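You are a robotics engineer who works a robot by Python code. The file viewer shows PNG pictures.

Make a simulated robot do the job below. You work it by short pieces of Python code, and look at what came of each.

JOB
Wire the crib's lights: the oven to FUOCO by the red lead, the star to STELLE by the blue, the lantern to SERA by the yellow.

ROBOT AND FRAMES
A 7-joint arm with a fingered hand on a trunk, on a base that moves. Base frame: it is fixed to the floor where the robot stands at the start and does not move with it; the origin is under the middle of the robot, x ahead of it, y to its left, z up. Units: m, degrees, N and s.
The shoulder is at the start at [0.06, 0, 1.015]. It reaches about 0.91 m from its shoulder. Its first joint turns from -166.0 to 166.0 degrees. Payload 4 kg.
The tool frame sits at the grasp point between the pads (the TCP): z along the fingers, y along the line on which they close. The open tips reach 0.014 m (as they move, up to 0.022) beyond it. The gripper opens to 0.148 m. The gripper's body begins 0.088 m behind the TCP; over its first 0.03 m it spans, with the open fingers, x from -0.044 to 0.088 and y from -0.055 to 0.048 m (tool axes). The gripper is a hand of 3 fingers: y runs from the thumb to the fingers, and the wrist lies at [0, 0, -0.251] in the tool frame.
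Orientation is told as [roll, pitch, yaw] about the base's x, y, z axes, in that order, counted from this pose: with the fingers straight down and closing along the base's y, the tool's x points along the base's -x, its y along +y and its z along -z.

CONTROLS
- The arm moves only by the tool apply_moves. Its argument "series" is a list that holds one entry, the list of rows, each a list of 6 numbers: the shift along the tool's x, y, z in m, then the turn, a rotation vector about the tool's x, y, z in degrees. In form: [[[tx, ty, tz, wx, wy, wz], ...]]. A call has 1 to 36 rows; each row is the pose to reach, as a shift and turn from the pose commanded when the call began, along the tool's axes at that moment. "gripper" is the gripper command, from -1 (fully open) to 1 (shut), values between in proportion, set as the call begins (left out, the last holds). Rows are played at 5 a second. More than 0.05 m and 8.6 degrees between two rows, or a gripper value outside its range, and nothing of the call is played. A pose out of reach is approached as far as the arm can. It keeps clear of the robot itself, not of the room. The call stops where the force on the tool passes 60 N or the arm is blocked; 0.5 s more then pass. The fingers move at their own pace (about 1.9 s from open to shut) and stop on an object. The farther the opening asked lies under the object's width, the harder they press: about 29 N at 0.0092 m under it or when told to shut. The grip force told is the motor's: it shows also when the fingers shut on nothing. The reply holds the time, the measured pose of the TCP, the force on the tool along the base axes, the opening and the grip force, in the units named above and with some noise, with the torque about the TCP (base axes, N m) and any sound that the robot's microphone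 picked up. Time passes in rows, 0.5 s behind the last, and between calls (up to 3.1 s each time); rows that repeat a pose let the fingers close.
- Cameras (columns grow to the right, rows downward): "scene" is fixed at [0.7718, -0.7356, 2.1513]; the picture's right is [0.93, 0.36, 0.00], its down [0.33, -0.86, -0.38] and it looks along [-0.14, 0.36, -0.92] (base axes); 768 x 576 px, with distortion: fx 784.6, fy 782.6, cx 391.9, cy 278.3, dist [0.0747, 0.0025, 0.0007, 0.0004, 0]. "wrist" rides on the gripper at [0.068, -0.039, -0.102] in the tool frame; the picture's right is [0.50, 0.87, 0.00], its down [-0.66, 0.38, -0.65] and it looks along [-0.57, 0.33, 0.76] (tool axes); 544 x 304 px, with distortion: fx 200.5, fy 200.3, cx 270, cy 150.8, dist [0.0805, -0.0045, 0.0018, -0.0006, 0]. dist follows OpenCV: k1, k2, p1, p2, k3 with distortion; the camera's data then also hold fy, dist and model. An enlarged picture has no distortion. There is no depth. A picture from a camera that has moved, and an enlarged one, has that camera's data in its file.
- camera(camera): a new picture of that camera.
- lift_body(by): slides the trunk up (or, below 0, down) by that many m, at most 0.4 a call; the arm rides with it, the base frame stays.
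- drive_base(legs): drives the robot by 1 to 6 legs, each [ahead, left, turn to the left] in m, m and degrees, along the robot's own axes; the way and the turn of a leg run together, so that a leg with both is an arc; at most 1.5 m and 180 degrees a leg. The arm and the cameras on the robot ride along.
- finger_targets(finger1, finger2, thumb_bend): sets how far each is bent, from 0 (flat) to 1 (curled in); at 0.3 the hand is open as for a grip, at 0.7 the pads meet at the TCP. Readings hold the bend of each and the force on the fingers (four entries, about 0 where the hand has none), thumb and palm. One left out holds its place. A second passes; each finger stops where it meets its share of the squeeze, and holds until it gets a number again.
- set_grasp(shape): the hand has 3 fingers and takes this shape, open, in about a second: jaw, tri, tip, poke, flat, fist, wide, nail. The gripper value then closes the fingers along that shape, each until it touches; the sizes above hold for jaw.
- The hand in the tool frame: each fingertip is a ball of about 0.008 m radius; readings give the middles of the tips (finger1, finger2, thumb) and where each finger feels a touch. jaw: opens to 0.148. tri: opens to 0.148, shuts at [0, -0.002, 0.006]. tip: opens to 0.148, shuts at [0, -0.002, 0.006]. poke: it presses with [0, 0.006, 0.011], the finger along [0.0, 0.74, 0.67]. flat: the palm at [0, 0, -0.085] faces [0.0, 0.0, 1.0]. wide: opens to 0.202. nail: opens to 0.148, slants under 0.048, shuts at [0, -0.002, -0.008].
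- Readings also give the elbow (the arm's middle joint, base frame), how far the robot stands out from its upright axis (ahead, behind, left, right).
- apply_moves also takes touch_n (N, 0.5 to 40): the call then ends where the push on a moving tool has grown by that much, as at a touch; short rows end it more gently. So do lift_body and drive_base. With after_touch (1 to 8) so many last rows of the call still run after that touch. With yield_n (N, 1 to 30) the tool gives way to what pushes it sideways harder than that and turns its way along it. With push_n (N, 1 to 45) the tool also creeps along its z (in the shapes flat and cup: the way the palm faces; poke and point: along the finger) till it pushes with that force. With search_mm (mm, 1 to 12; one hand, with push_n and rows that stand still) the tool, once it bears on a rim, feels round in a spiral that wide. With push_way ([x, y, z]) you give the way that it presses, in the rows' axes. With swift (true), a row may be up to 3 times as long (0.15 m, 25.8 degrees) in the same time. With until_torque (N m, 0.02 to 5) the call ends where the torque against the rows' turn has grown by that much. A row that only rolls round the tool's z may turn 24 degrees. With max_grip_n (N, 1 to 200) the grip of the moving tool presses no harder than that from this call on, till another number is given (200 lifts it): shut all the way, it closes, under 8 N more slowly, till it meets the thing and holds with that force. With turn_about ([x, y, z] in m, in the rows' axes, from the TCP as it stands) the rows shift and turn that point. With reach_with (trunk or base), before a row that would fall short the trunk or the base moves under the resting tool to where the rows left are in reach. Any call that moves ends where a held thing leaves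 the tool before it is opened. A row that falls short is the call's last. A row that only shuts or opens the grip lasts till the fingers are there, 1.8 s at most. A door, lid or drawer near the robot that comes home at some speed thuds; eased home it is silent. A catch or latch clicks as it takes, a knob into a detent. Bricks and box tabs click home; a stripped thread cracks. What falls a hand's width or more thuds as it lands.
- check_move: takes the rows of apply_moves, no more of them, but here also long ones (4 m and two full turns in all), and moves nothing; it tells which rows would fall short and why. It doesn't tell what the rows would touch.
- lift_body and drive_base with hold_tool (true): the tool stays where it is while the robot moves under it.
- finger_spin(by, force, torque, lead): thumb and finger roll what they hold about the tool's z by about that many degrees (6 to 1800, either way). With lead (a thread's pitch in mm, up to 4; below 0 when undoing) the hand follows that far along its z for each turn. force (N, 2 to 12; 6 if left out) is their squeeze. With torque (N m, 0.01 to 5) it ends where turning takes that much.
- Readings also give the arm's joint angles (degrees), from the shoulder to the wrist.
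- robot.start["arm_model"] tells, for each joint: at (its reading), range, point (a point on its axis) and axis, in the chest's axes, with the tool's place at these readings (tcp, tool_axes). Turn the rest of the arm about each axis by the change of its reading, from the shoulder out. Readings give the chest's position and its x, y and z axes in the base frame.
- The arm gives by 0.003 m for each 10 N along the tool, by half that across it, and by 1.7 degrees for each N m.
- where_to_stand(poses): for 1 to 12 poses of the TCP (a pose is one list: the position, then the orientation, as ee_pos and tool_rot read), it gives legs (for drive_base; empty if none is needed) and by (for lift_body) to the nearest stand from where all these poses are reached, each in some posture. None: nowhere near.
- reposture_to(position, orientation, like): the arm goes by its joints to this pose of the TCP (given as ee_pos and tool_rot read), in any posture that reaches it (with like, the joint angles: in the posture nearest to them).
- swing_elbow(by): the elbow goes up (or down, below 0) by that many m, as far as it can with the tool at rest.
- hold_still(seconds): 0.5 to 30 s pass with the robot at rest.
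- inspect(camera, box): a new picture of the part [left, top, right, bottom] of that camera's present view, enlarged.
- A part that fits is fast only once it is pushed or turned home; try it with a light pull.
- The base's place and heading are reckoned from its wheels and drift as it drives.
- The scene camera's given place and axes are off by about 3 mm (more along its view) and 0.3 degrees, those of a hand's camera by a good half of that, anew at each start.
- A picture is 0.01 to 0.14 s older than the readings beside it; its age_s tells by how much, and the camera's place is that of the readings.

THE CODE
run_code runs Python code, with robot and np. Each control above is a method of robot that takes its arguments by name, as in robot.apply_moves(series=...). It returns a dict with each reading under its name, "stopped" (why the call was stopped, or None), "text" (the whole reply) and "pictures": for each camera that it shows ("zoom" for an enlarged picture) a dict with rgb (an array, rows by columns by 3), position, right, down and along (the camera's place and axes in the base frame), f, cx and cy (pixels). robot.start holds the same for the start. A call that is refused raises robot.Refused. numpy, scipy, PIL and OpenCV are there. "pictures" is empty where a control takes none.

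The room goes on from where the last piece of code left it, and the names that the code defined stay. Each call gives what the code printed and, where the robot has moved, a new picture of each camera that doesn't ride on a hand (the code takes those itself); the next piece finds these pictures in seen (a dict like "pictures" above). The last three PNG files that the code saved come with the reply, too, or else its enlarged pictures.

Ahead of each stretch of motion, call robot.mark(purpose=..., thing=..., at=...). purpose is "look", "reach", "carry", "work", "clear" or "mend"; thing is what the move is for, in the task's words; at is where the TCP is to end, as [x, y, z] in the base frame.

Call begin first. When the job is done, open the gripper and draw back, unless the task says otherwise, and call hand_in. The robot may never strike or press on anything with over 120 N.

Request:
begin()

```text
The code runs in /workdir/runs/start0.
clock: 0.0
ee_pos: [0.3391, -0.2622, 1.1021]
tool_rot: [0.1, 0.0, 0.0]
wrist_force: [0.2, 0.2, -0.5]
moment: [0.03, -0.01, 0.03]
finger_gap: 0.1478
finger_force: 0.0
shape: jaw
bend: [0.3, 0.3, 0.3]
finger forces: [0.0, 0.0, 0.0, 0.0, 0.0, 0.0]
fingertips: [[0.0706, 0.0413, 0.0051], [-0.0708, 0.0412, 0.006], [-0.0001, -0.0819, 0.0057]]
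joint angles: [75.7, 4.3, 34.8, 92.0, -2.4, 84.5, -130.7]
elbow: [0.0936, -0.0473, 1.3496]
trunk travel left (down, up): [-0.45, 0.14]
robot x, y, heading: [-0.0017, -0.0018, 0.0]
stands out: [0.422, 0.285, 0.314, 0.353]
chest position: [-0.0001, 0.0003, 1.0158]
chest axes: [[1.0, 0.0, 0.0], [0.0, 1.0, 0.0], [0.0, 0.0, 1.0]]
at 0 s; pictures: scene
```

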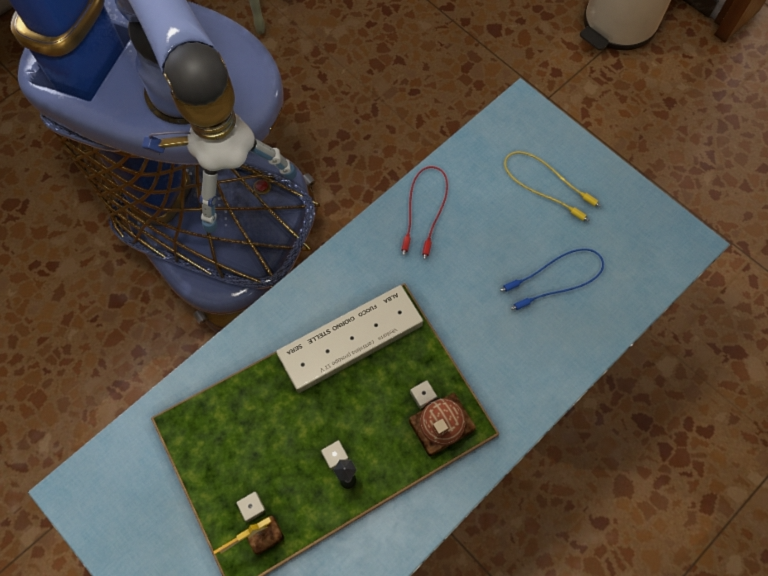

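```python
import json
from PIL import Image
print({k:v for k,v in robot.start.items() if k not in('pictures','text')})
for k,v in robot.start['pictures'].items():
    print(k,{a:b for a,b in v.items() if a!='rgb'})
def sv(r,name,key='zoom'):
    Image.fromarray(np.asarray(r['pictures'][key]['rgb']).astype(np.uint8)).save(name)
r1=robot.inspect(camera='scene',box=[265,275,435,400]); sv(r1,'a.png')
r2=robot.inspect(camera='scene',box=[380,135,620,315]); sv(r2,'b.png')
r3=robot.inspect(camera='scene',box=[200,350,500,576]); sv(r3,'c.png')
print(r1['text'])
print({a:b for a,b in r1['pictures']['zoom'].items() if a!='rgb'}, r1['pictures']['zoom']['rgb'].shape)
```

```text
{'stopped': None, 'clock': 0.0, 'ee_pos': [0.3391, -0.2622, 1.1021], 'tool_rot': [0.1, 0.0, 0.0], 'wrist_force': [0.2, 0.2, -0.5], 'moment': [0.03, -0.01, 0.03], 'finger_gap': 0.1478, 'finger_force': 0.0, 'shape': 'jaw', 'bend': [0.3, 0.3, 0.3], 'finger forces': [0.0, 0.0, 0.0, 0.0, 0.0, 0.0], 'fingertips': [[0.0706, 0.0413, 0.0051], [-0.0708, 0.0412, 0.006], [-0.0001, -0.0819, 0.0057]], 'joint angles': [75.7, 4.3, 34.8, 92.0, -2.4, 84.5, -130.7], 'elbow': [0.0936, -0.0473, 1.3496], 'trunk travel left (down, up)': [-0.45, 0.14], 'robot x, y, heading': [-0.0017, -0.0018, 0.0], 'stands out': [0.422, 0.285, 0.314, 0.353], 'chest position': [-0.0001, 0.0003, 1.0158], 'chest axes': [[1.0, 0.0, 0.0], [0.0, 1.0, 0.0], [0.0, 0.0, 1.0]], 'arm_model': {'at': [75.72, 4.3, 34.85, 91.97, -2.44, 84.45, -130.68], 'range': [[-164.0, 164.0], [-84.0, 118.0], [-147.0, 147.0], [2.0, 147.0], [-164.0, 164.0], [-115.0, 115.0], [-172.0, 172.0]], 'point': [[0.06, 0.0, -0.1617], [0.06, 0.0, 0.0002], [0.0619, -0.0073, 0.1009], [0.0938, -0.0483, 0.3336], [0.1735, -0.1189, 0.36], [0.3394, -0.2617, 0.3389], [0.3395, -0.2617, 0.2689]], 'axis':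 [[0.0, 0.0, -1.0], [0.9691, 0.2466, 0.0], [0.0185, -0.0727, 0.9972], [0.6548, 0.7546, 0.0428], [0.7545, -0.6493, -0.0958], [0.6523, 0.7579, 0.0005], [0.001, -0.0002, -1.0]], 'slides': [False, False, False, False, False, False, False], 'tcp': [0.3397, -0.2618, 0.0882], 'tool_axes': [[-1.0, 0.0006, -0.001], [0.0006, 1.0, -0.0001], [0.001, -0.0002, -1.0]]}}
scene {'position': array([ 0.7718, -0.7356,  2.1513]), 'right': array([0.9329, 0.3603, 0.    ]), 'down': array([ 0.3331, -0.8625, -0.3811]), 'along': array([-0.1373,  0.3555, -0.9245]), 'f': 784.6, 'cx': 391.9, 'cy': 278.3, 'fy': 782.6, 'dist': array([0.0747, 0.0025, 0.0007, 0.0004, 0.    ]), 'model': 'radial', 'age_s': 0.04}
wrist {'position': array([ 0.2712, -0.3014,  1.2036]), 'right': array([-5.000e-01,  8.659e-01, -8.000e-04]), 'down': array([0.6547, 0.3786, 0.6542]), 'along': array([ 0.5669,  0.3266, -0.7563]), 'f': 200.5, 'cx': 270.0, 'cy': 150.8, 'fy': 200.3, 'dist': array([ 0.0805, -0.0045,  0.0018, -0.0006,  0.    ]), 'model': 'radial', 'age_s': 0.04}
4.52 times; it has an f, cx and cy of its own
{'position': array([ 0.7718, -0.7356,  2.1513]), 'right': array([0.9329, 0.3603, 0.    ]), 'down': array([ 0.3331, -0.8625, -0.3811]), 'along': array([-0.1373,  0.3555, -0.9245]), 'f': 3549.0, 'cx': 573.0, 'cy': 20.0, 'age_s': 0.04} (576, 768, 3)
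at 0 s; pictures: a.png, b.png, c.png
```

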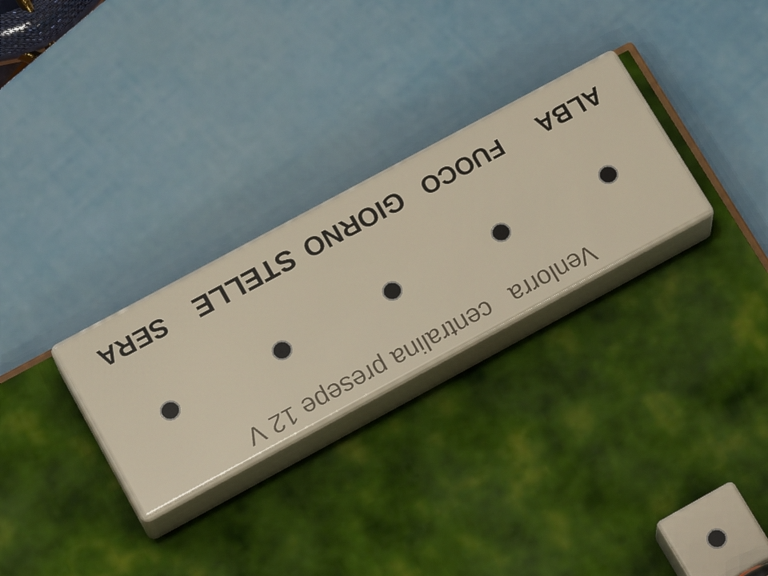

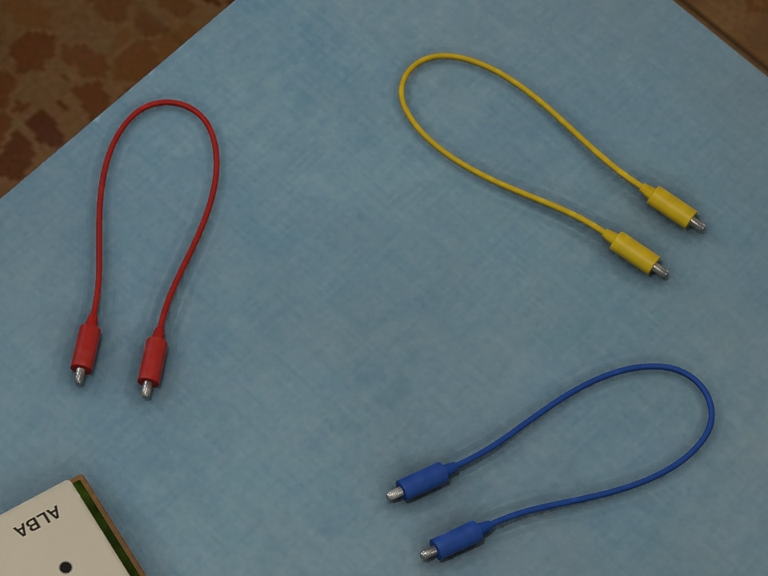

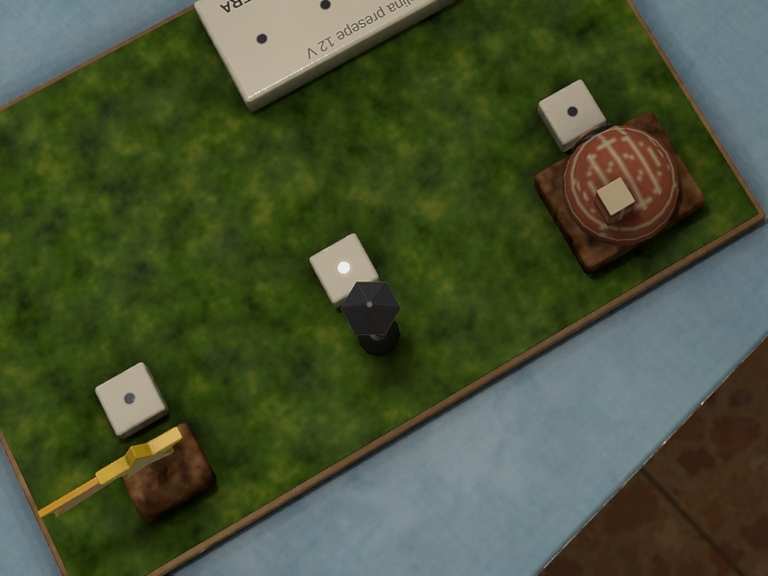

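```python
w0=robot.camera(camera='wrist')
Image.fromarray(w0['pictures']['wrist']['rgb']).resize((1088,608),Image.LANCZOS).save('a.png')
r2=robot.inspect(camera='scene',box=[355,195,483,291]); sv(r2,'b.png')
r3=robot.inspect(camera='scene',box=[380,360,508,456]); sv(r3,'c.png')
print(r2['text'])
```

```text
5.99 times; it has an f, cx and cy of its own
at 0 s; pictures: a.png, b.png, c.png
```

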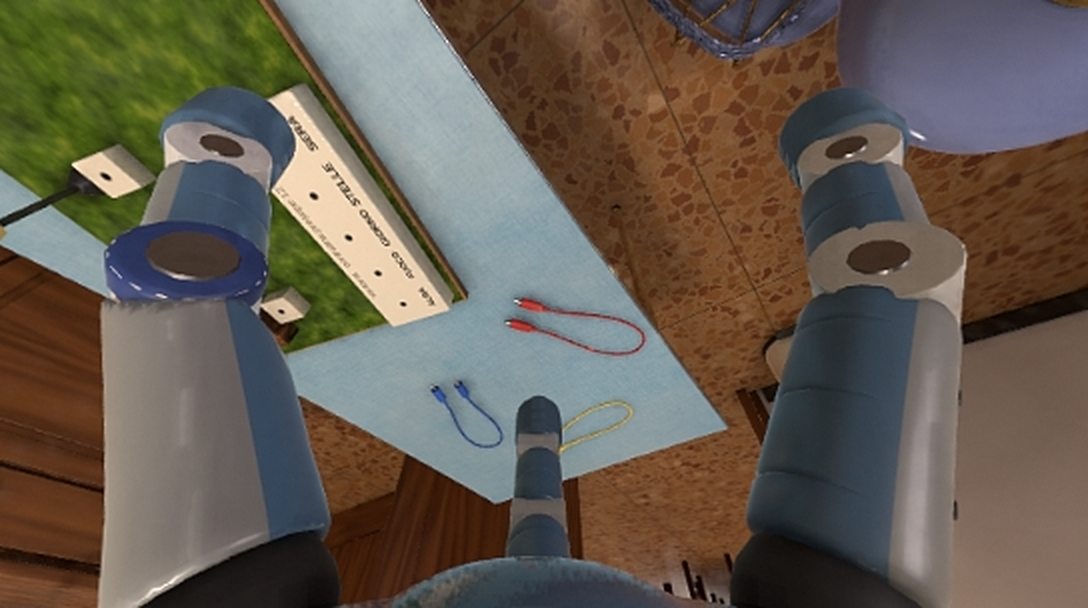

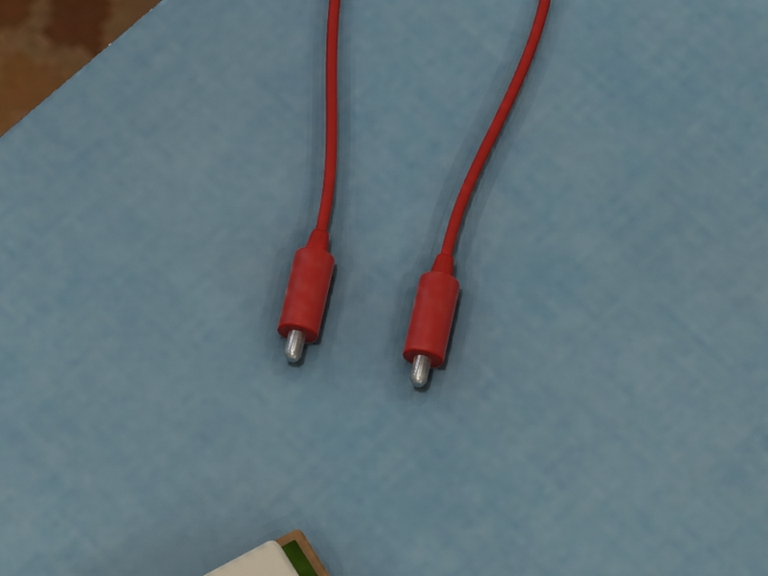

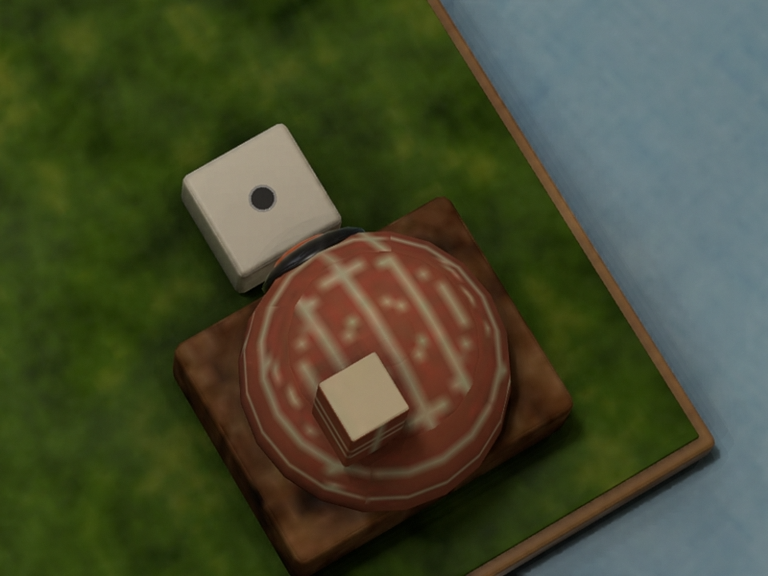

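```python
import cv2
from scipy.spatial.transform import Rotation as Rot
def ray(p,u,v):
    if 'dist' in p and p.get('dist') is not None:
        K=np.array([[p['f'],0,p['cx']],[0,p.get('fy',p['f']),p['cy']],[0,0,1.]])
        x,y=cv2.undistortPoints(np.array([[[u,v]]],float),K,np.array(p['dist'],float))[0,0]
    else:
        x,y=(u-p['cx'])/p['f'],(v-p['cy'])/p['f']
    d=x*np.array(p['right'])+y*np.array(p['down'])+np.array(p['along'])
    return np.array(p['position'],float),d/np.linalg.norm(d)
def onz(p,u,v,z):
    o,d=ray(p,u,v); return o+d*(z-o[2])/d[2]
def tri(*rs):
    A=np.zeros((3,3));b=np.zeros(3)
    for o,d in rs:
        M=np.eye(3)-np.outer(d,d);A+=M;b+=M@o
    X=np.linalg.solve(A,b)
    return X,[round(float(np.linalg.norm(np.cross(X-o,d))),4) for o,d in rs]
def proj(p,X):
    v=np.array(X)-p['position']; x,y,z=v@p['right'],v@p['down'],v@p['along']
    x/=z;y/=z
    if 'dist' in p:
        k1,k2,p1,p2,k3=p['dist'];r2=x*x+y*y;s=1+k1*r2+k2*r2*r2+k3*r2**3
        x,y=x*s+2*p1*x*y+p2*(r2+2*x*x),y*s+p1*(r2+2*y*y)+2*p2*x*y
    return np.array([p['f']*x+p['cx'],p.get('fy',p['f'])*y+p['cy']])
def zoom(cam,box,name=None):
    r=robot.inspect(camera=cam,box=box); p=r['pictures']['zoom']
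    if name: Image.fromarray(p['rgb']).save(name)
    return p
np.set_printoptions(precision=4,suppress=True)
wz1=zoom('wrist',[125,70,255,180],'a.png')
wz2=zoom('wrist',[205,135,335,235],'b.png')
wz3=zoom('wrist',[0,40,130,130],'c.png')
print(wz1['rgb'].shape,wz2['rgb'].shape,wz3['rgb'].shape)
sz1=r1['pictures']['zoom']
```

```text
(307, 544, 3) (307, 544, 3) (307, 544, 3)
at 0 s; pictures: a.png, b.png, c.png
```

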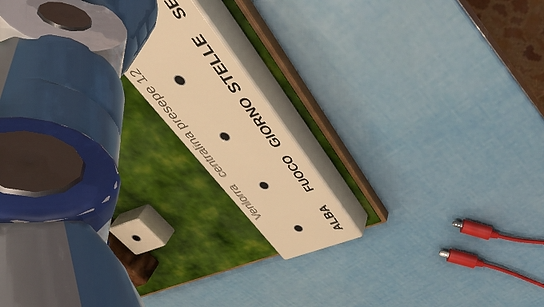

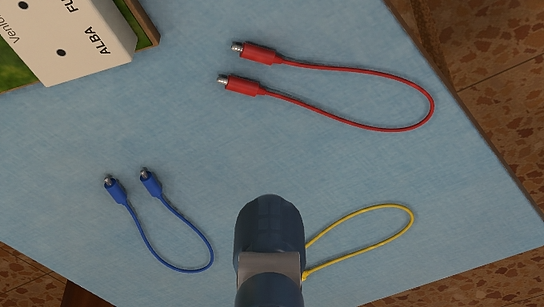

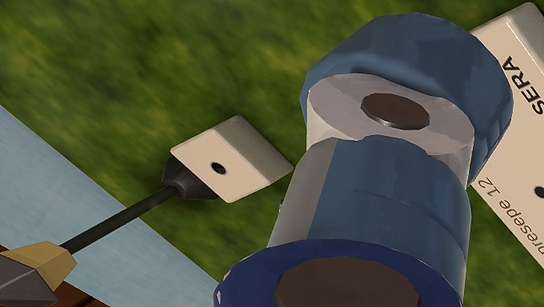

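```python
def blob(p,u,v,r=12,bright=False):
    g=p['rgb'].astype(float).mean(2)
    u0,v0=int(round(u)),int(round(v))
    for _ in range(2):
        s=g[v0-r:v0+r+1,u0-r:u0+r+1]
        bg=np.median(np.concatenate([s[0],s[-1],s[:,0],s[:,-1]]))
        w=(s-bg) if bright else (bg-s)
        w=np.clip(w/w.max(),0,1); w=np.clip((w-0.2)/0.4,0,1)
        yy,xx=np.mgrid[-r:r+1,-r:r+1]
        cu,cv_=u0+(w*xx).sum()/w.sum(),v0+(w*yy).sum()/w.sum()
        u0,v0=int(round(cu)),int(round(cv_))
    return cu,cv_,np.sqrt(w.sum()/np.pi)*2
S={}
for n,s,w in [('STELLE',(282,350),(180,80)),('GIORNO',(392,291),(225,136)),('FUOCO',(501,232),(264,185)),('ALBA',(608,174),(298,228)),('oven',(716,538),(136,238))]:
    a=blob(sz1,*s,r=16);b=blob(wz1,*w,r=8)
    X,e=tri(ray(sz1,*a[:2]),ray(wz1,*b[:2]));S[n]=X
    print(n,X,e,a,b)
sz2=zoom('scene',[355,195,483,291])
for n,s,w in [('r1tip',(293,360),(232,47)),('r2tip',(419,385),(218,79)),('r1back',(320,232),(283,60)),('r2back',(444,256),(266,91))]:
    print(n,tri(ray(sz2,*s),ray(wz2,*w)))
sz3=zoom('scene',[280,410,408,506],'a.png')
sz4=zoom('scene',[195,470,323,566],'b.png')
sz5=zoom('scene',[490,230,618,326],'c.png')
```

```text
STELLE [ 0.5258 -0.3988  0.8504] [0.0042, 0.0042] (np.float64(281.5786205276436), np.float64(349.8300427957143), np.float64(17.78745523456885)) (np.float64(179.2482415807133), np.float64(79.88487635143532), np.float64(9.659861282875996))
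GIORNO [ 0.5557 -0.3618  0.8508] [0.0038, 0.0038] (np.float64(391.82813322973107), np.float64(290.4811195302437), np.float64(17.448004046611214)) (np.float64(224.35322246915473), np.float64(136.06679439037475), np.float64(8.674493788024948))
FUOCO [ 0.5855 -0.3249  0.8511] [0.0036, 0.0036] (np.float64(500.5843707695166), np.float64(231.8985214875375), np.float64(17.292905975063665)) (np.float64(263.51318792322945), np.float64(185.01431029967452), np.float64(7.837752269240349))
ALBA [ 0.6154 -0.288   0.8512] [0.0033, 0.0033] (np.float64(607.8082948270032), np.float64(174.15091261343937), np.float64(17.072131409732524)) (np.float64(297.86680098500113), np.float64(227.8668009850011), np.float64(7.223535086137555))
oven [ 0.7051 -0.4056  0.8417] [0.0039, 0.0039] (np.float64(716.3390495651871), np.float64(538.0460414030117), np.float64(17.751707765384964)) (np.float64(135.82370490914022), np.float64(237.6162191483591), np.float64(6.851594122128474))
r1tip (array([ 0.5769, -0.1659,  0.8137]), [0.0032, 0.0032])
r2tip (array([ 0.6163, -0.159 ,  0.8123]), [0.0033, 0.0033])
r1back (array([ 0.5688, -0.1217,  0.8133]), [0.0028, 0.0028])
r2back (array([ 0.6081, -0.1155,  0.8128]), [0.0026, 0.0026])
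at 0 s; pictures: a.png, b.png, c.png
```

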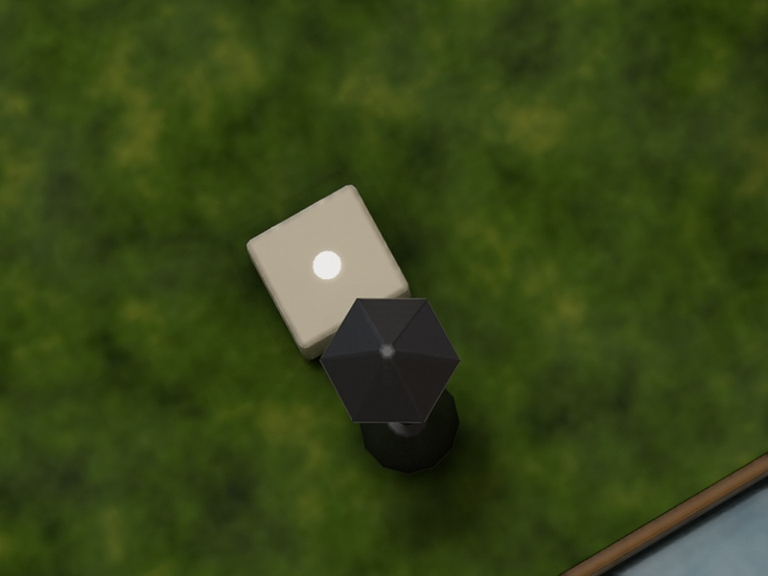

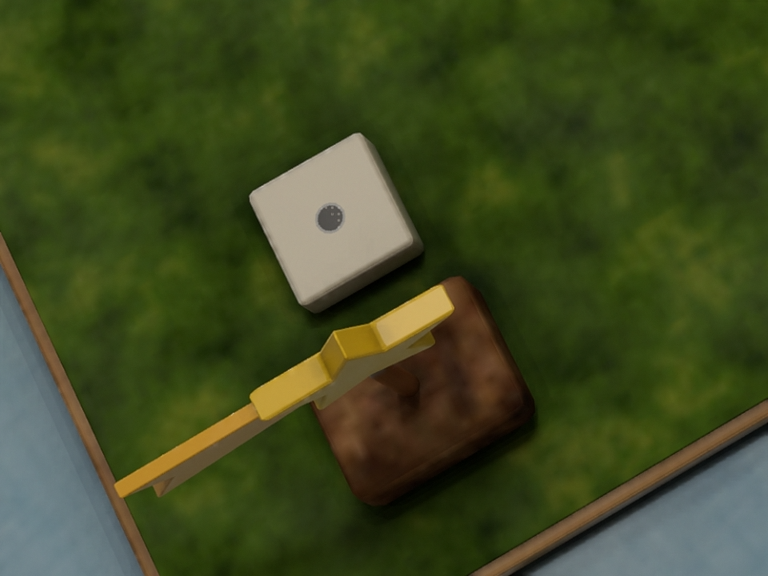

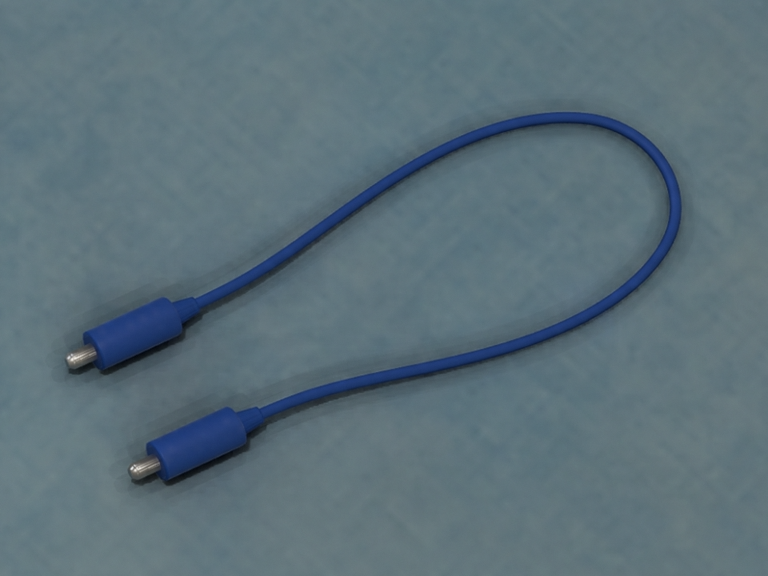

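```python
zp=0.813
def P(p,u,v,z=zp): return onz(p,u,v,z)
# blue plug 1
for nm,(tip,fr,bk,rel,e1,e2) in {'b1':((67,362),(93,351),(175,314),(198,303),(124,315),(142,353)),'b2':((129,473),(156,461),(238,423),(260,414),(186,425),(204,463))}.items():
    q=[P(sz5,*a) for a in (tip,fr,bk,rel,e1,e2)]
    print(nm,q[0],q[1],q[2],q[3],[round(np.linalg.norm(q[i]-q[i+1]),4) for i in (0,1,2,4)])
cord=[(198,303),(250,277),(300,244),(350,207),(400,174),(450,146),(500,127),(550,118),(600,121),(640,141),(668,175),(676,210),(666,250),(630,288),(580,319),(520,343),(450,362),(380,377),(320,391),(260,414)]
c=np.array([P(sz5,*a,z=0.808) for a in cord]);print('blue cord',np.linalg.norm(np.diff(c,axis=0),axis=1).sum())
szb=zoom('scene',[380,135,620,315])
cordr=[(93,313),(98,280),(99,220),(104,170),(118,130),(140,108),(170,102),(200,115),(215,150),(214,195),(195,245),(172,290),(160,328)]
c=np.array([P(szb,*a,z=0.808) for a in cordr]);print('red cord',np.linalg.norm(np.diff(c,axis=0),axis=1).sum(),c)
cordy=[(641,187),(600,157),(560,118),(520,86),(480,64),(445,56),(415,65),(402,90),(410,120),(440,150),(490,177),(550,204),(604,232)]
c=np.array([P(szb,*a,z=0.808) for a in cordy]);print('yel cord',np.linalg.norm(np.diff(c,axis=0),axis=1).sum(),c)
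a=blob(sz3,327,265,r=22,bright=True);b=blob(wz3,218,168,r=12)
S['lantern'],e=tri(ray(sz3,*a[:2]),ray(wz3,*b[:2]));print('lantern',S['lantern'],e)
print('lantern sock(scene only)',onz(sz3,*a[:2],0.8417))
a=blob(sz4,330,217,r=22);print('star sock',onz(sz4,*a[:2],0.8417),a)
a=blob(sz1,170,410,r=16);print('SERA',onz(sz1,*a[:2],0.851))
sc=robot.start['pictures']['scene']
for n,uv in dict(tl=(521,79),tr=(729,243),bl=(29,491),br=(413,576)).items(): print(n,onz(sc,*uv,0.806))
for n,uv in dict(a=(404,284),b=(498,435),c=(153,418),d=(260,576)).items(): print('board',n,onz(sc,*uv,0.82))
for n,uv in dict(a=(615,50),b=(714,210),c=(146,520),d=(52,348)).items(): print('ctl',n,onz(sz1,*uv,0.851))
for n,uv in dict(a=(247,243),b=(352,184),c=(410,288),d=(304,350)).items(): print('lanternbox',n,onz(sz3,*uv,0.8417))
print('lantern foot',onz(sz3,410,425,0.82))
for z in (0.9,0.92,0.94,0.96,0.98): print(z,onz(sz3,387,351,z),onz(sz4,350,335,z))
print('star foot',onz(sz4,412,395,0.84))
```

```text
b1 [ 0.767  -0.1716  0.813 ] [ 0.7733 -0.1653  0.813 ] [ 0.793  -0.1446  0.813 ] [ 0.7985 -0.1386  0.813 ] [np.float64(0.0089), np.float64(0.0286), np.float64(0.0082), np.float64(0.0134)]
b2 [ 0.7958 -0.1993  0.813 ] [ 0.8022 -0.1926  0.813 ] [ 0.8218 -0.1719  0.813 ] [ 0.8271 -0.1667  0.813 ] [np.float64(0.0093), np.float64(0.0285), np.float64(0.0075), np.float64(0.0132)]
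blue cord 0.34409935987044266
red cord 0.3386315180630073 [[ 0.5676 -0.1209  0.808 ]
 [ 0.5627 -0.0994  0.808 ]
 [ 0.5491 -0.0615  0.808 ]
 [ 0.5399 -0.0284  0.808 ]
 [ 0.5381  0.0008  0.808 ]
 [ 0.5453  0.0201  0.808 ]
 [ 0.5611  0.0308  0.808 ]
 [ 0.5814  0.0288  0.808 ]
 [ 0.5982  0.009   0.808 ]
 [ 0.608  -0.0205  0.808 ]
 [ 0.6088 -0.0565  0.808 ]
 [ 0.6062 -0.0898  0.808 ]
 [ 0.6081 -0.1159  0.808 ]]
yel cord 0.3481487513835862 [[0.8477 0.078  0.808 ]
 [0.8187 0.089  0.808 ]
 [0.7882 0.1064 0.808 ]
 [0.7587 0.1192 0.808 ]
 [0.731  0.1254 0.808 ]
 [0.709  0.123  0.808 ]
 [0.6936 0.1102 0.808 ]
 [0.6916 0.0903 0.808 ]
 [0.7027 0.0719 0.808 ]
 [0.7263 0.0585 0.808 ]
 [0.7603 0.0516 0.808 ]
 [0.7996 0.0469 0.808 ]
 [0.8354 0.0404 0.808 ]]
lantern [ 0.6047 -0.5545  0.8404] [0.0048, 0.0048]
lantern sock(scene only) [ 0.6019 -0.5585  0.8417]
star sock [ 0.5078 -0.6821  0.8417] (np.float64(329.62361812256376), np.float64(217.76341761276902), np.float64(25.81924088161326))
SERA [ 0.4937 -0.4399  0.851 ]
tl [0.6595 0.2922 0.806 ]
tr [1.1322 0.0747 0.806 ]
bl [ 0.1535 -0.7845  0.806 ]
br [ 0.7878 -0.6843  0.806 ]
board a [ 0.5988 -0.2262  0.82  ]
board b [ 0.8445 -0.4267  0.82  ]
board c [ 0.2887 -0.6091  0.82  ]
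board d [ 0.5634 -0.7706  0.82  ]
ctl a [ 0.5988 -0.2416  0.851 ]
ctl b [ 0.6584 -0.2902  0.851 ]
ctl c [ 0.5025 -0.4822  0.851 ]
ctl d [ 0.4419 -0.4336  0.851 ]
lanternbox a [ 0.5792 -0.5609  0.8417]
lanternbox b [ 0.5999 -0.5356  0.8417]
lanternbox c [ 0.6256 -0.5561  0.8417]
lanternbox d [ 0.605  -0.582   0.8417]
lantern foot [ 0.6374 -0.5876  0.82  ]
0.9 [ 0.6327 -0.5812  0.9   ] [ 0.5365 -0.7086  0.9   ]
0.92 [ 0.635  -0.5837  0.92  ] [ 0.5403 -0.7091  0.92  ]
0.94 [ 0.6372 -0.5862  0.94  ] [ 0.5441 -0.7095  0.94  ]
0.96 [ 0.6394 -0.5886  0.96  ] [ 0.5478 -0.7099  0.96  ]
0.98 [ 0.6416 -0.5911  0.98  ] [ 0.5516 -0.7103  0.98  ]
star foot [ 0.5469 -0.7152  0.84  ]
at 0 s; pictures: 015_zoom.png
```

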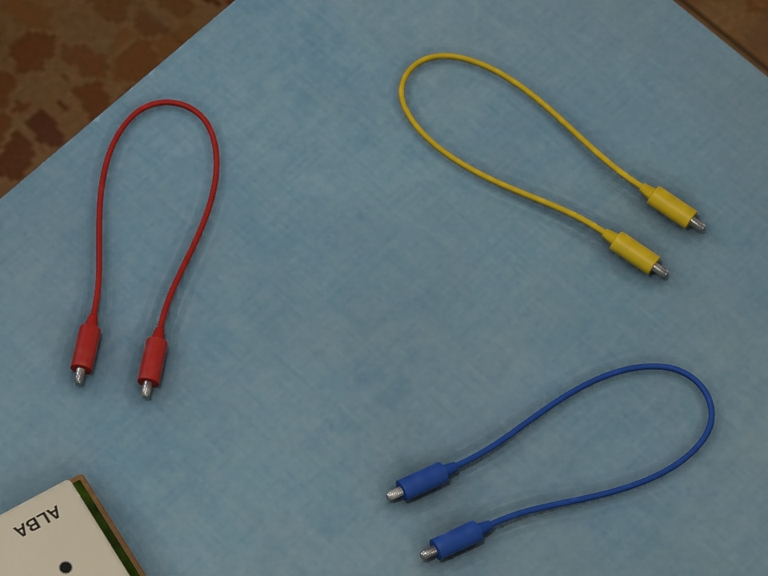

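```python
hz=zoom('scene',[130,90,330,240],'a.png')
hz2=zoom('scene',[0,0,400,340],'b.png')
hz3=zoom('wrist',[200,170,340,304],'c.png')
AM=robot.start['arm_model']
R0=np.diag([-1.,1,-1])
def Rof(rpy): return Rot.from_euler('xyz',rpy,degrees=True).as_matrix()@R0
def rpyof(R): return Rot.from_matrix(R@R0.T).as_euler('xyz',degrees=True)
def fk(q,chest=np.array([0,0,1.0158]),CR=np.eye(3)):
    T=np.eye(4);pts=[];axs=[]
    for i in range(7):
        p=np.array(AM['point'][i]);a=np.array(AM['axis'][i]);a=a/np.linalg.norm(a)
        pts.append(T[:3,:3]@p+T[:3,3]);axs.append(T[:3,:3]@a)
        Ri=Rot.from_rotvec(a*np.radians(q[i]-AM['at'][i])).as_matrix()
        Ti=np.eye(4);Ti[:3,:3]=Ri;Ti[:3,3]=p-Ri@p
        T=T@Ti
    tcp=T[:3,:3]@np.array(AM['tcp'])+T[:3,3]
    R=T[:3,:3]@np.array(AM['tool_axes']).T
    return CR@tcp+chest,CR@R,np.array(pts)@CR.T+chest,np.array(axs)@CR.T
p,R,pts,axs=fk(robot.start['joint angles']);print(p,R,pts)
print([np.linalg.norm(pts[i]-pts[j]) for i,j in((1,3),(3,5))])
print(robot.start['text'])
```

```text
[ 0.3394 -0.2616  1.1038] [[-1.      0.0008  0.0003]
 [ 0.0008  1.      0.0012]
 [-0.0003  0.0013 -1.    ]] [[ 0.06    0.      0.8541]
 [ 0.06    0.      1.016 ]
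 [ 0.0619 -0.0073  1.1167]
 [ 0.0938 -0.0483  1.3494]
 [ 0.1735 -0.119   1.3757]
 [ 0.3393 -0.2618  1.3545]
 [ 0.3393 -0.2617  1.2845]]
[np.float64(0.3385718338542211), np.float64(0.32540284066902136)]
clock: 0.0
ee_pos: [0.3391, -0.2622, 1.1021]
tool_rot: [0.1, 0.0, 0.0]
wrist_force: [0.2, 0.2, -0.5]
moment: [0.03, -0.01, 0.03]
finger_gap: 0.1478
finger_force: 0.0
shape: jaw
bend: [0.3, 0.3, 0.3]
finger forces: [0.0, 0.0, 0.0, 0.0, 0.0, 0.0]
fingertips: [[0.0706, 0.0413, 0.0051], [-0.0708, 0.0412, 0.006], [-0.0001, -0.0819, 0.0057]]
joint angles: [75.7, 4.3, 34.8, 92.0, -2.4, 84.5, -130.7]
elbow: [0.0936, -0.0473, 1.3496]
trunk travel left (down, up): [-0.45, 0.14]
robot x, y, heading: [-0.0017, -0.0018, 0.0]
stands out: [0.422, 0.285, 0.314, 0.353]
chest position: [-0.0001, 0.0003, 1.0158]
chest axes: [[1.0, 0.0, 0.0], [0.0, 1.0, 0.0], [0.0, 0.0, 1.0]]
at 0 s; pictures: a.png, b.png, c.png
```

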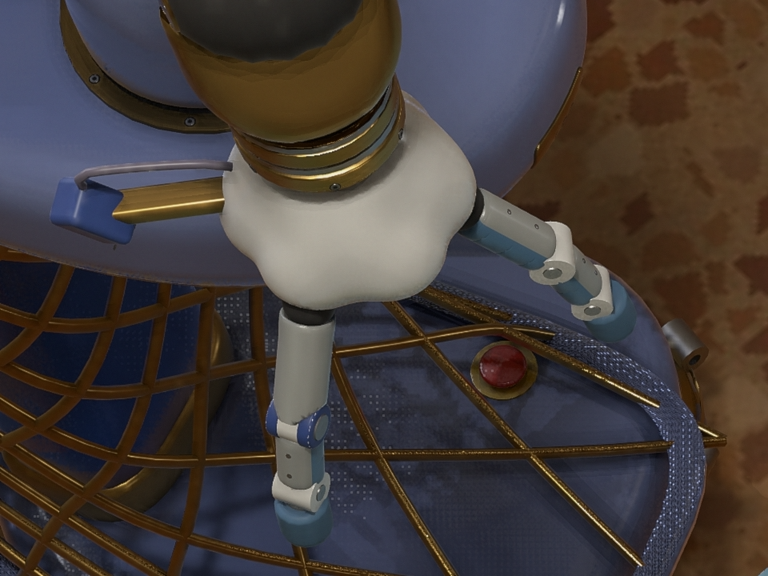

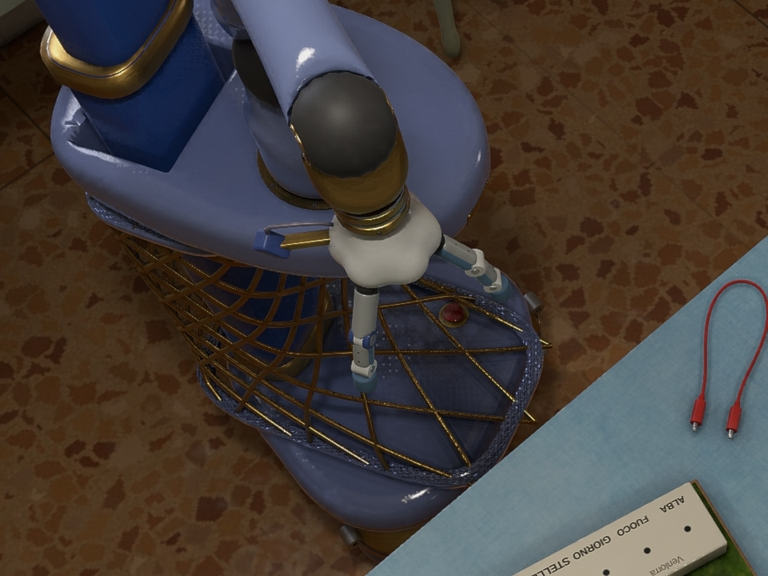

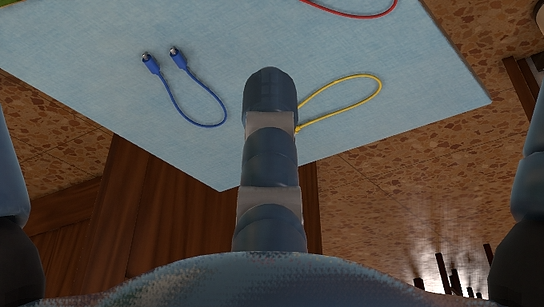

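```python
for n,uv,z in [('wheelL',(307,181),0.05),('wheelR',(199,318),0.05),('basefront',(265,290),0.2),('basefront',(265,290),0.3),('basecornerR',(215,312),0.25),('basecornerL',(316,205),0.25),('estop',(263,186),0.25),('chest1',(283,85),0.83),('chest2',(250,150),0.83),('chest3',(170,165),0.83),('chest4',(50,120),0.83),('chest5',(20,70),0.83)]:
    print(n,onz(sc,*uv,z))
Z=np.array([0,0,1.])
def dirv(deg): return np.array([np.cos(np.radians(deg)),np.sin(np.radians(deg)),0])
def Rpick(adeg,t):
    a=dirv(adeg);t=np.radians(t)
    z=np.sin(t)*a-np.cos(t)*Z;y=-np.cos(t)*a-np.sin(t)*Z
    return np.column_stack([np.cross(y,z),y,z])
def Rins(hdeg,th): return Rpick(hdeg,-th)
def pose(p,R): return [float(x) for x in list(p)+list(rpyof(R))]
PZ={'r1':pose([0.571,-0.135,0.826],Rpick(-80,50)),'r2':pose([0.61,-0.13,0.826],Rpick(-80,50)),
'b1':pose([0.789,-0.149,0.826],Rpick(-134,50)),'y1':pose([0.852,0.04,0.826],Rpick(-10,50)),
'fuoco':pose([0.5855,-0.325,0.88],Rins(180,40)),'oven':pose([0.705,-0.4056,0.87],Rins(160,40)),
'stelle':pose([0.526,-0.399,0.88],Rins(160,40)),'star':pose([0.51,-0.68,0.87],Rins(130,40)),
'sera':pose([0.496,-0.436,0.88],Rins(180,40)),'lant':pose([0.605,-0.5545,0.87],Rins(140,40))}
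for k,v in PZ.items():
    print(k,np.round(v,2),robot.where_to_stand(poses=[v])['text'])
print(robot.where_to_stand(poses=list(PZ.values()))['text'])
hz=zoom('wrist',[300,0,544,137],'a.png')
hz=zoom('scene',[130,150,370,330],'b.png')
```

```text
wheelL [0.1024 0.2792 0.05  ]
wheelR [-0.0049 -0.2373  0.05  ]
basefront [ 0.1782 -0.1388  0.2   ]
basefront [ 0.2087 -0.1694  0.3   ]
basecornerR [ 0.0997 -0.2555  0.25  ]
basecornerL [0.2186 0.123  0.25  ]
estop [0.06   0.1245 0.25  ]
chest1 [0.2185 0.0876 0.83  ]
chest2 [ 0.2205 -0.0745  0.83  ]
chest3 [ 0.0923 -0.1608  0.83  ]
chest4 [-0.1683 -0.1552  0.83  ]
chest5 [-0.2813 -0.0738  0.83  ]
r1 [  0.57  -0.14   0.83 -50.     0.    10.  ] legs: []
by: 0.0
r2 [  0.61  -0.13   0.83 -50.     0.    10.  ] legs: []
by: 0.0
b1 [  0.79  -0.15   0.83 -50.     0.   -44.  ] legs: [[0.375, 0.0, 0.0]]
by: 0.1
y1 [  0.85   0.04   0.83 -50.     0.    80.  ] legs: [[0.075, 0.0, 0.0]]
by: 0.0
fuoco [  0.59  -0.32   0.88  40.     0.   -90.  ] legs: []
by: 0.0
oven [   0.7    -0.41    0.87   40.      0.   -110.  ] legs: [[0.075, -0.075, 0.0]]
by: 0.0
stelle [   0.53   -0.4     0.88   40.      0.   -110.  ] legs: []
by: 0.0
star [   0.51   -0.68    0.87   40.      0.   -140.  ] legs: [[0.075, -0.15, 0.0]]
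by: 0.0
sera [  0.5   -0.44   0.88  40.     0.   -90.  ] legs: []
by: 0.0
lant [   0.6    -0.55    0.87   40.      0.   -130.  ] legs: [[0.075, -0.075, 0.0]]
by: 0.0
legs: [[0.45, -0.225, 0.0]]
by: -0.2
at 0 s; pictures: scene, a.png, b.png
```

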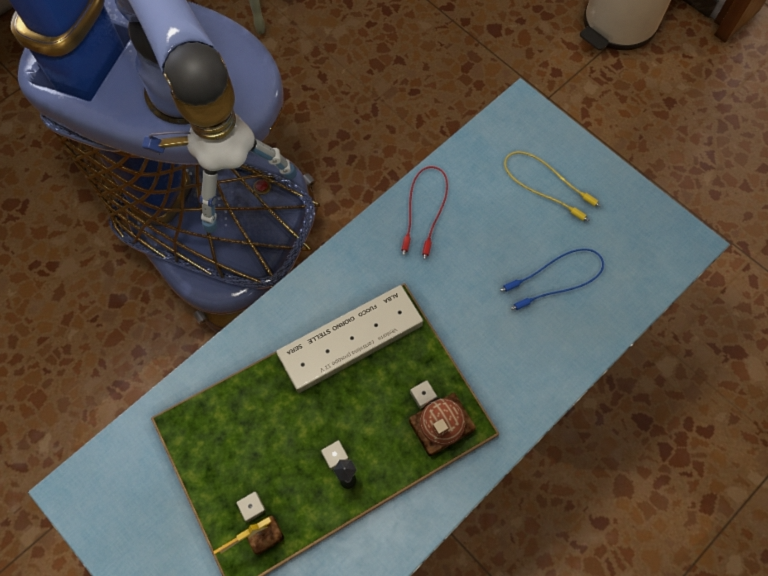

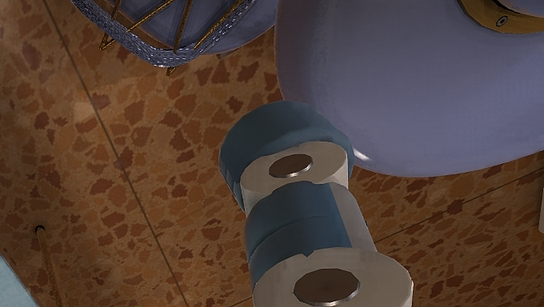

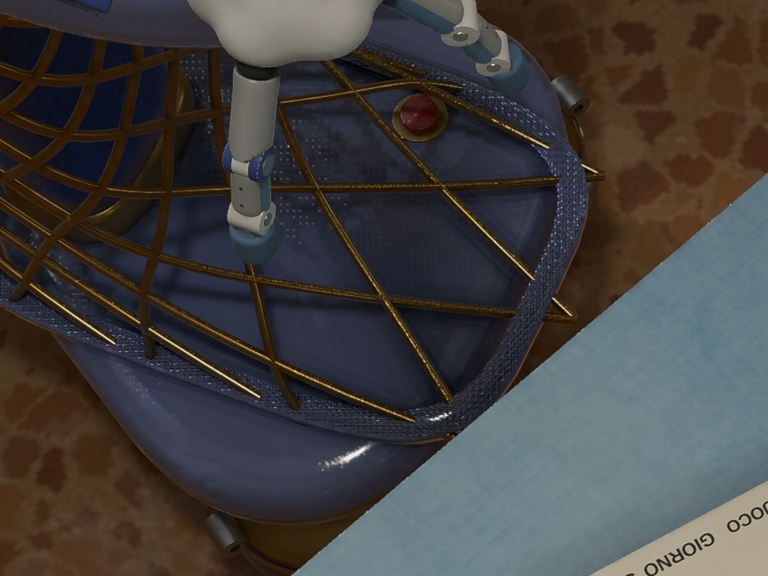

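```python
from scipy.interpolate import CubicSpline, PchipInterpolator
from scipy.spatial.transform import RotationSpline, Slerp
ST={'r':robot.start}
def cur():
    r=ST['r'];return np.array(r['ee_pos']),Rof(r['tool_rot'])
def rel(p0,Ra,p,R):
    return [float(x) for x in list(Ra.T@(p-p0))+list(Rot.from_matrix(Ra.T@R).as_rotvec(degrees=True))]
def path(wps,vmax=0.04,wmax=7.5,start=None,ease=True,nmin=2):
    p0,Ra=start if start is not None else cur()
    Ps=np.array([p0]+[np.array(w[0],float) for w in wps]);Rs=Rot.from_matrix([Ra]+[w[1] for w in wps])
    d=[max(np.linalg.norm(Ps[i+1]-Ps[i])/vmax,np.degrees((Rs[i].inv()*Rs[i+1]).magnitude())/wmax,1e-3) for i in range(len(wps))]
    s=np.concatenate([[0],np.cumsum(d)])
    ss=np.linspace(0,s[-1],600)
    if len(wps)==1:
        PP=Ps[0]+np.outer(ss/s[-1],Ps[1]-Ps[0]);RR=Slerp(s,Rs)(ss)
    else:
        PP=PchipInterpolator(s,Ps)(ss)
        q=Rs.as_quat()
        for i in range(1,len(q)):
            if q[i]@q[i-1]<0:q[i]=-q[i]
        RR=Rot.from_quat(PchipInterpolator(s,q)(ss))
    c=np.maximum(np.linalg.norm(np.diff(PP,axis=0),axis=1)/vmax,np.degrees((RR[:-1].inv()*RR[1:]).magnitude())/wmax)
    c=np.concatenate([[0],np.cumsum(c+1e-9)]);L=c[-1]
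    if ease and L>2:
        n=int(np.ceil(L+1.5));w=np.ones(n);w[0]=0.5;w[-1]=0.3
        if n>3:w[-2]=0.7
    else:
        n=max(nmin,int(np.ceil(L)));w=np.ones(n)
    u=np.cumsum(w)/w.sum()*L
    out=[]
    for x in u:
        k=min(np.searchsorted(c,x-1e-9),599);out.append((PP[k],RR[k].as_matrix()))
    out[-1]=(Ps[-1],Rs[-1].as_matrix())
    return out
def rows_of(poses):
    p0,Ra=cur();return [rel(p0,Ra,p,R) for p,R in poses]
def show(r,keys=('stopped','clock','ee_pos','tool_rot','wrist_force','moment','finger_gap','finger_force','bend','finger forces','fingertips','joint angles')):
    print({k:r.get(k) for k in keys})
    extra=[l for l in r['text'].split('\n') if not any(l.startswith(k) for k in ('clock','ee_pos','tool_rot','wrist_force','moment','finger_gap','finger_force','shape','bend','finger forces','fingertips','joint angles','elbow','trunk','robot x','stands','chest'))]
    if extra:print(extra)
def play(poses,quiet=False,**kw):
    r=robot.apply_moves(series=[rows_of(poses)],**kw);ST['r']=r
    if not quiet:show(r)
    return r
def check(poses):
    print(robot.check_move(series=[rows_of(poses)])['text'])
def mark(purpose,thing,at): robot.mark(purpose=purpose,thing=thing,at=[float(x) for x in at])
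PIN=np.array([0,0.0084,0.009])
g1=np.array([0.5713,-0.1354,0.8145]);Rg=Rpick(-79.6,50)
pre=g1-Rg@PIN+np.array([0,0,0.05])-0.015*dirv(-79.6)
mid=np.array([0.49,-0.15,1.0])
pp=path([(mid,Rpick(-83,33)),(pre,Rg)])
print(len(pp),pre);check(pp)
for p,R in pp:print(p,rpyof(R))
```

```text
11 [ 0.5683 -0.1192  0.8767]
every row is in reach
fingertips at the last pose, as now bent (base frame): [[0.495, -0.111, 0.842], [0.635, -0.085, 0.842], [0.579, -0.176, 0.937]]
[ 0.3532 -0.2499  1.0969] [-3.031  -0.0825  0.6818]
[ 0.381  -0.2262  1.0842] [-9.1952 -0.1879  2.0238]
[ 0.4084 -0.204   1.0682] [-15.2589  -0.2214   3.3346]
[ 0.4353 -0.1837  1.0492] [-21.1695  -0.1933   4.5928]
[ 0.4615 -0.166   1.0274] [-26.8732  -0.1181   5.7769]
[ 0.4875 -0.1512  1.0025] [-32.471   -0.0112   6.8969]
[ 0.5115 -0.1397  0.9748] [-37.5911   0.0743   7.9013]
[ 0.5325 -0.1303  0.9439] [-42.1459   0.0994   8.8111]
[ 0.5516 -0.1233  0.9106] [-46.3004   0.0731   9.6505]
[ 0.5636 -0.1201  0.8867] [-48.9607   0.0261  10.1897]
[ 0.5683 -0.1192  0.8767] [-50.    0.   10.4]
at 0 s; pictures: scene
```

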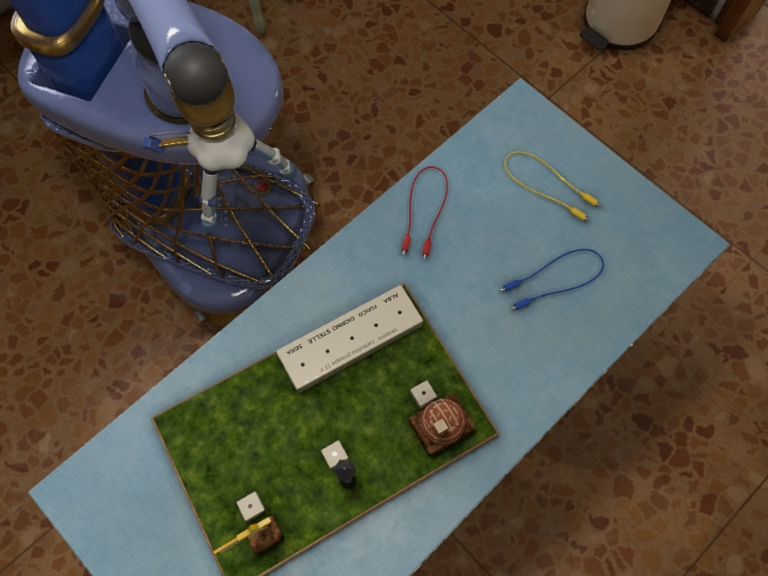

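```python
sz6=zoom('scene',[500,140,628,236]);sz7=zoom('scene',[380,360,508,456])
mark('reach','red lead, first plug',pre)
r=play(pp,gripper=0.6)
def wpic(name=None,scale=2):
    p=robot.camera(camera='wrist')['pictures']['wrist']
    if name:Image.fromarray(p['rgb']).resize((544*scale,304*scale),Image.LANCZOS).save(name)
    return p
def wzoom(box,name=None,scale=2):
    p=zoom('wrist',box)
    if name:
        h,w=p['rgb'].shape[:2];Image.fromarray(p['rgb']).resize((w*scale,h*scale),Image.LANCZOS).save(name)
    return p
w1=wpic('a.png')
print(proj(w1,g1))
```

```text
{'stopped': None, 'clock': 2.9, 'ee_pos': [0.5676, -0.1178, 0.8797], 'tool_rot': [-49.8, -0.2, 10.2], 'wrist_force': [-0.4, 0.0, -0.7], 'moment': [-0.01, -0.02, 0.01], 'finger_gap': 0.0296, 'finger_force': 0.0, 'bend': [0.62, 0.62, 0.62], 'finger forces': [0.0, 0.1, 0.0, 0.0, 0.0, 0.0], 'fingertips': [[0.0191, 0.0108, 0.0059], [-0.0188, 0.0111, 0.0065], [-0.0001, -0.0224, 0.006]], 'joint angles': [16.7, 43.2, 34.5, 100.1, -78.4, 77.0, -43.5]}
["joints allow a turn about the tool's z of: [220.0, -130.0]"]
[304.522  119.1291]
at 3 s; pictures: scene, a.png
```

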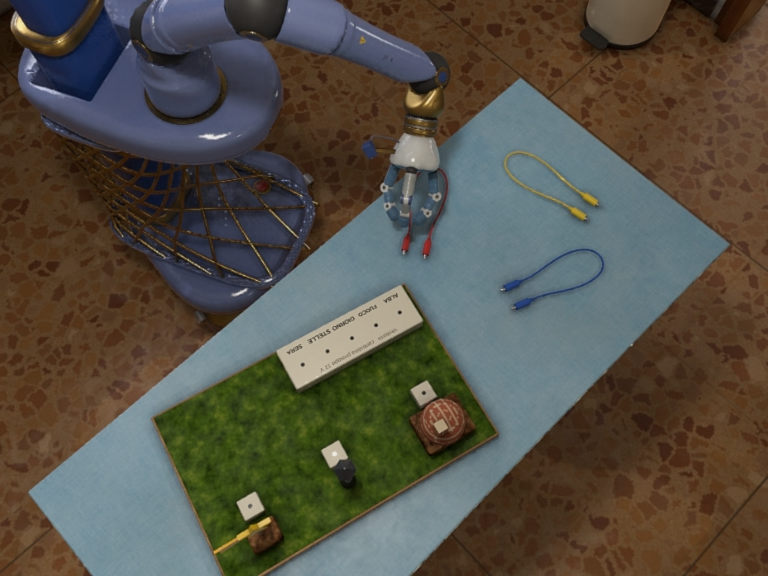

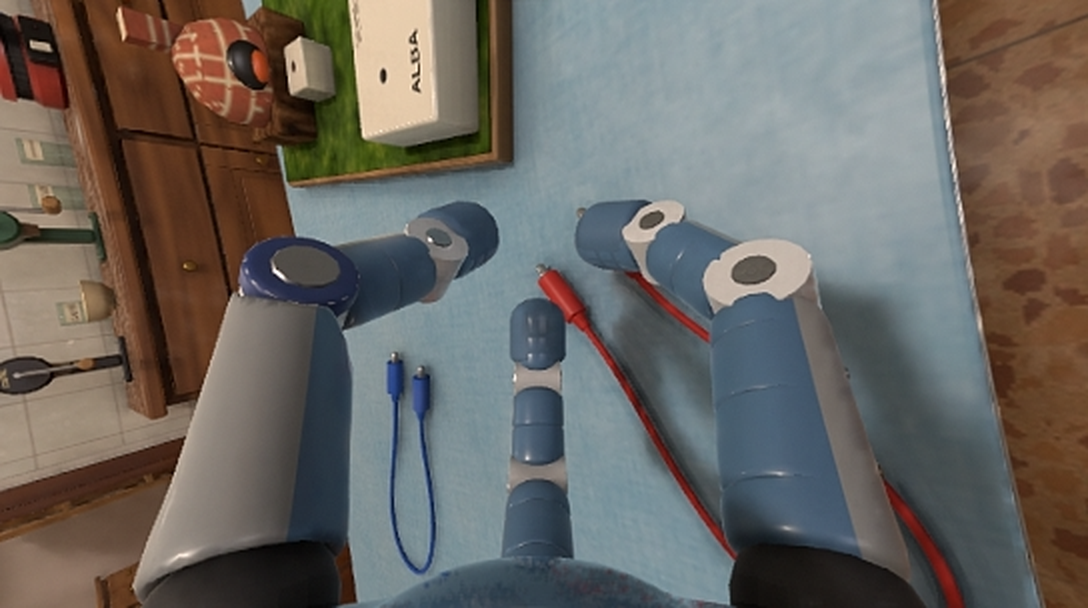

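```python
wa=wzoom([230,90,330,190],'a.png')
wb=wzoom([50,0,270,110],'b.png')
sa=zoom('scene',[350,130,478,270],'c.png')
wc=wzoom([160,165,260,295])
print(wa['rgb'].shape, wb['rgb'].shape,sa['rgb'].shape)
r=ST['r'];print(r['chest position'],r['robot x, y, heading'])
p,R,pts,axs=fk(r['joint angles'],np.array(r['chest position']),np.array(r['chest axes']).T);print(p,rpyof(R))
pc,Rc=cur();print(Rc.T@(wa['position']-pc),Rc.T@wa['along'],Rc.T@wa['right'])
```

```text
(307, 544, 3) (307, 544, 3) (576, 768, 3)
[0.0007, 0.0004, 1.0133] [-0.0017, -0.0018, 0.0]
[ 0.5689 -0.1167  0.8782] [-49.8373  -0.155   10.1984]
[ 0.0681 -0.037  -0.1005] [-0.5657  0.3255  0.7576] [0.4998 0.8662 0.0012]
at 3 s; pictures: a.png, b.png, c.png
```

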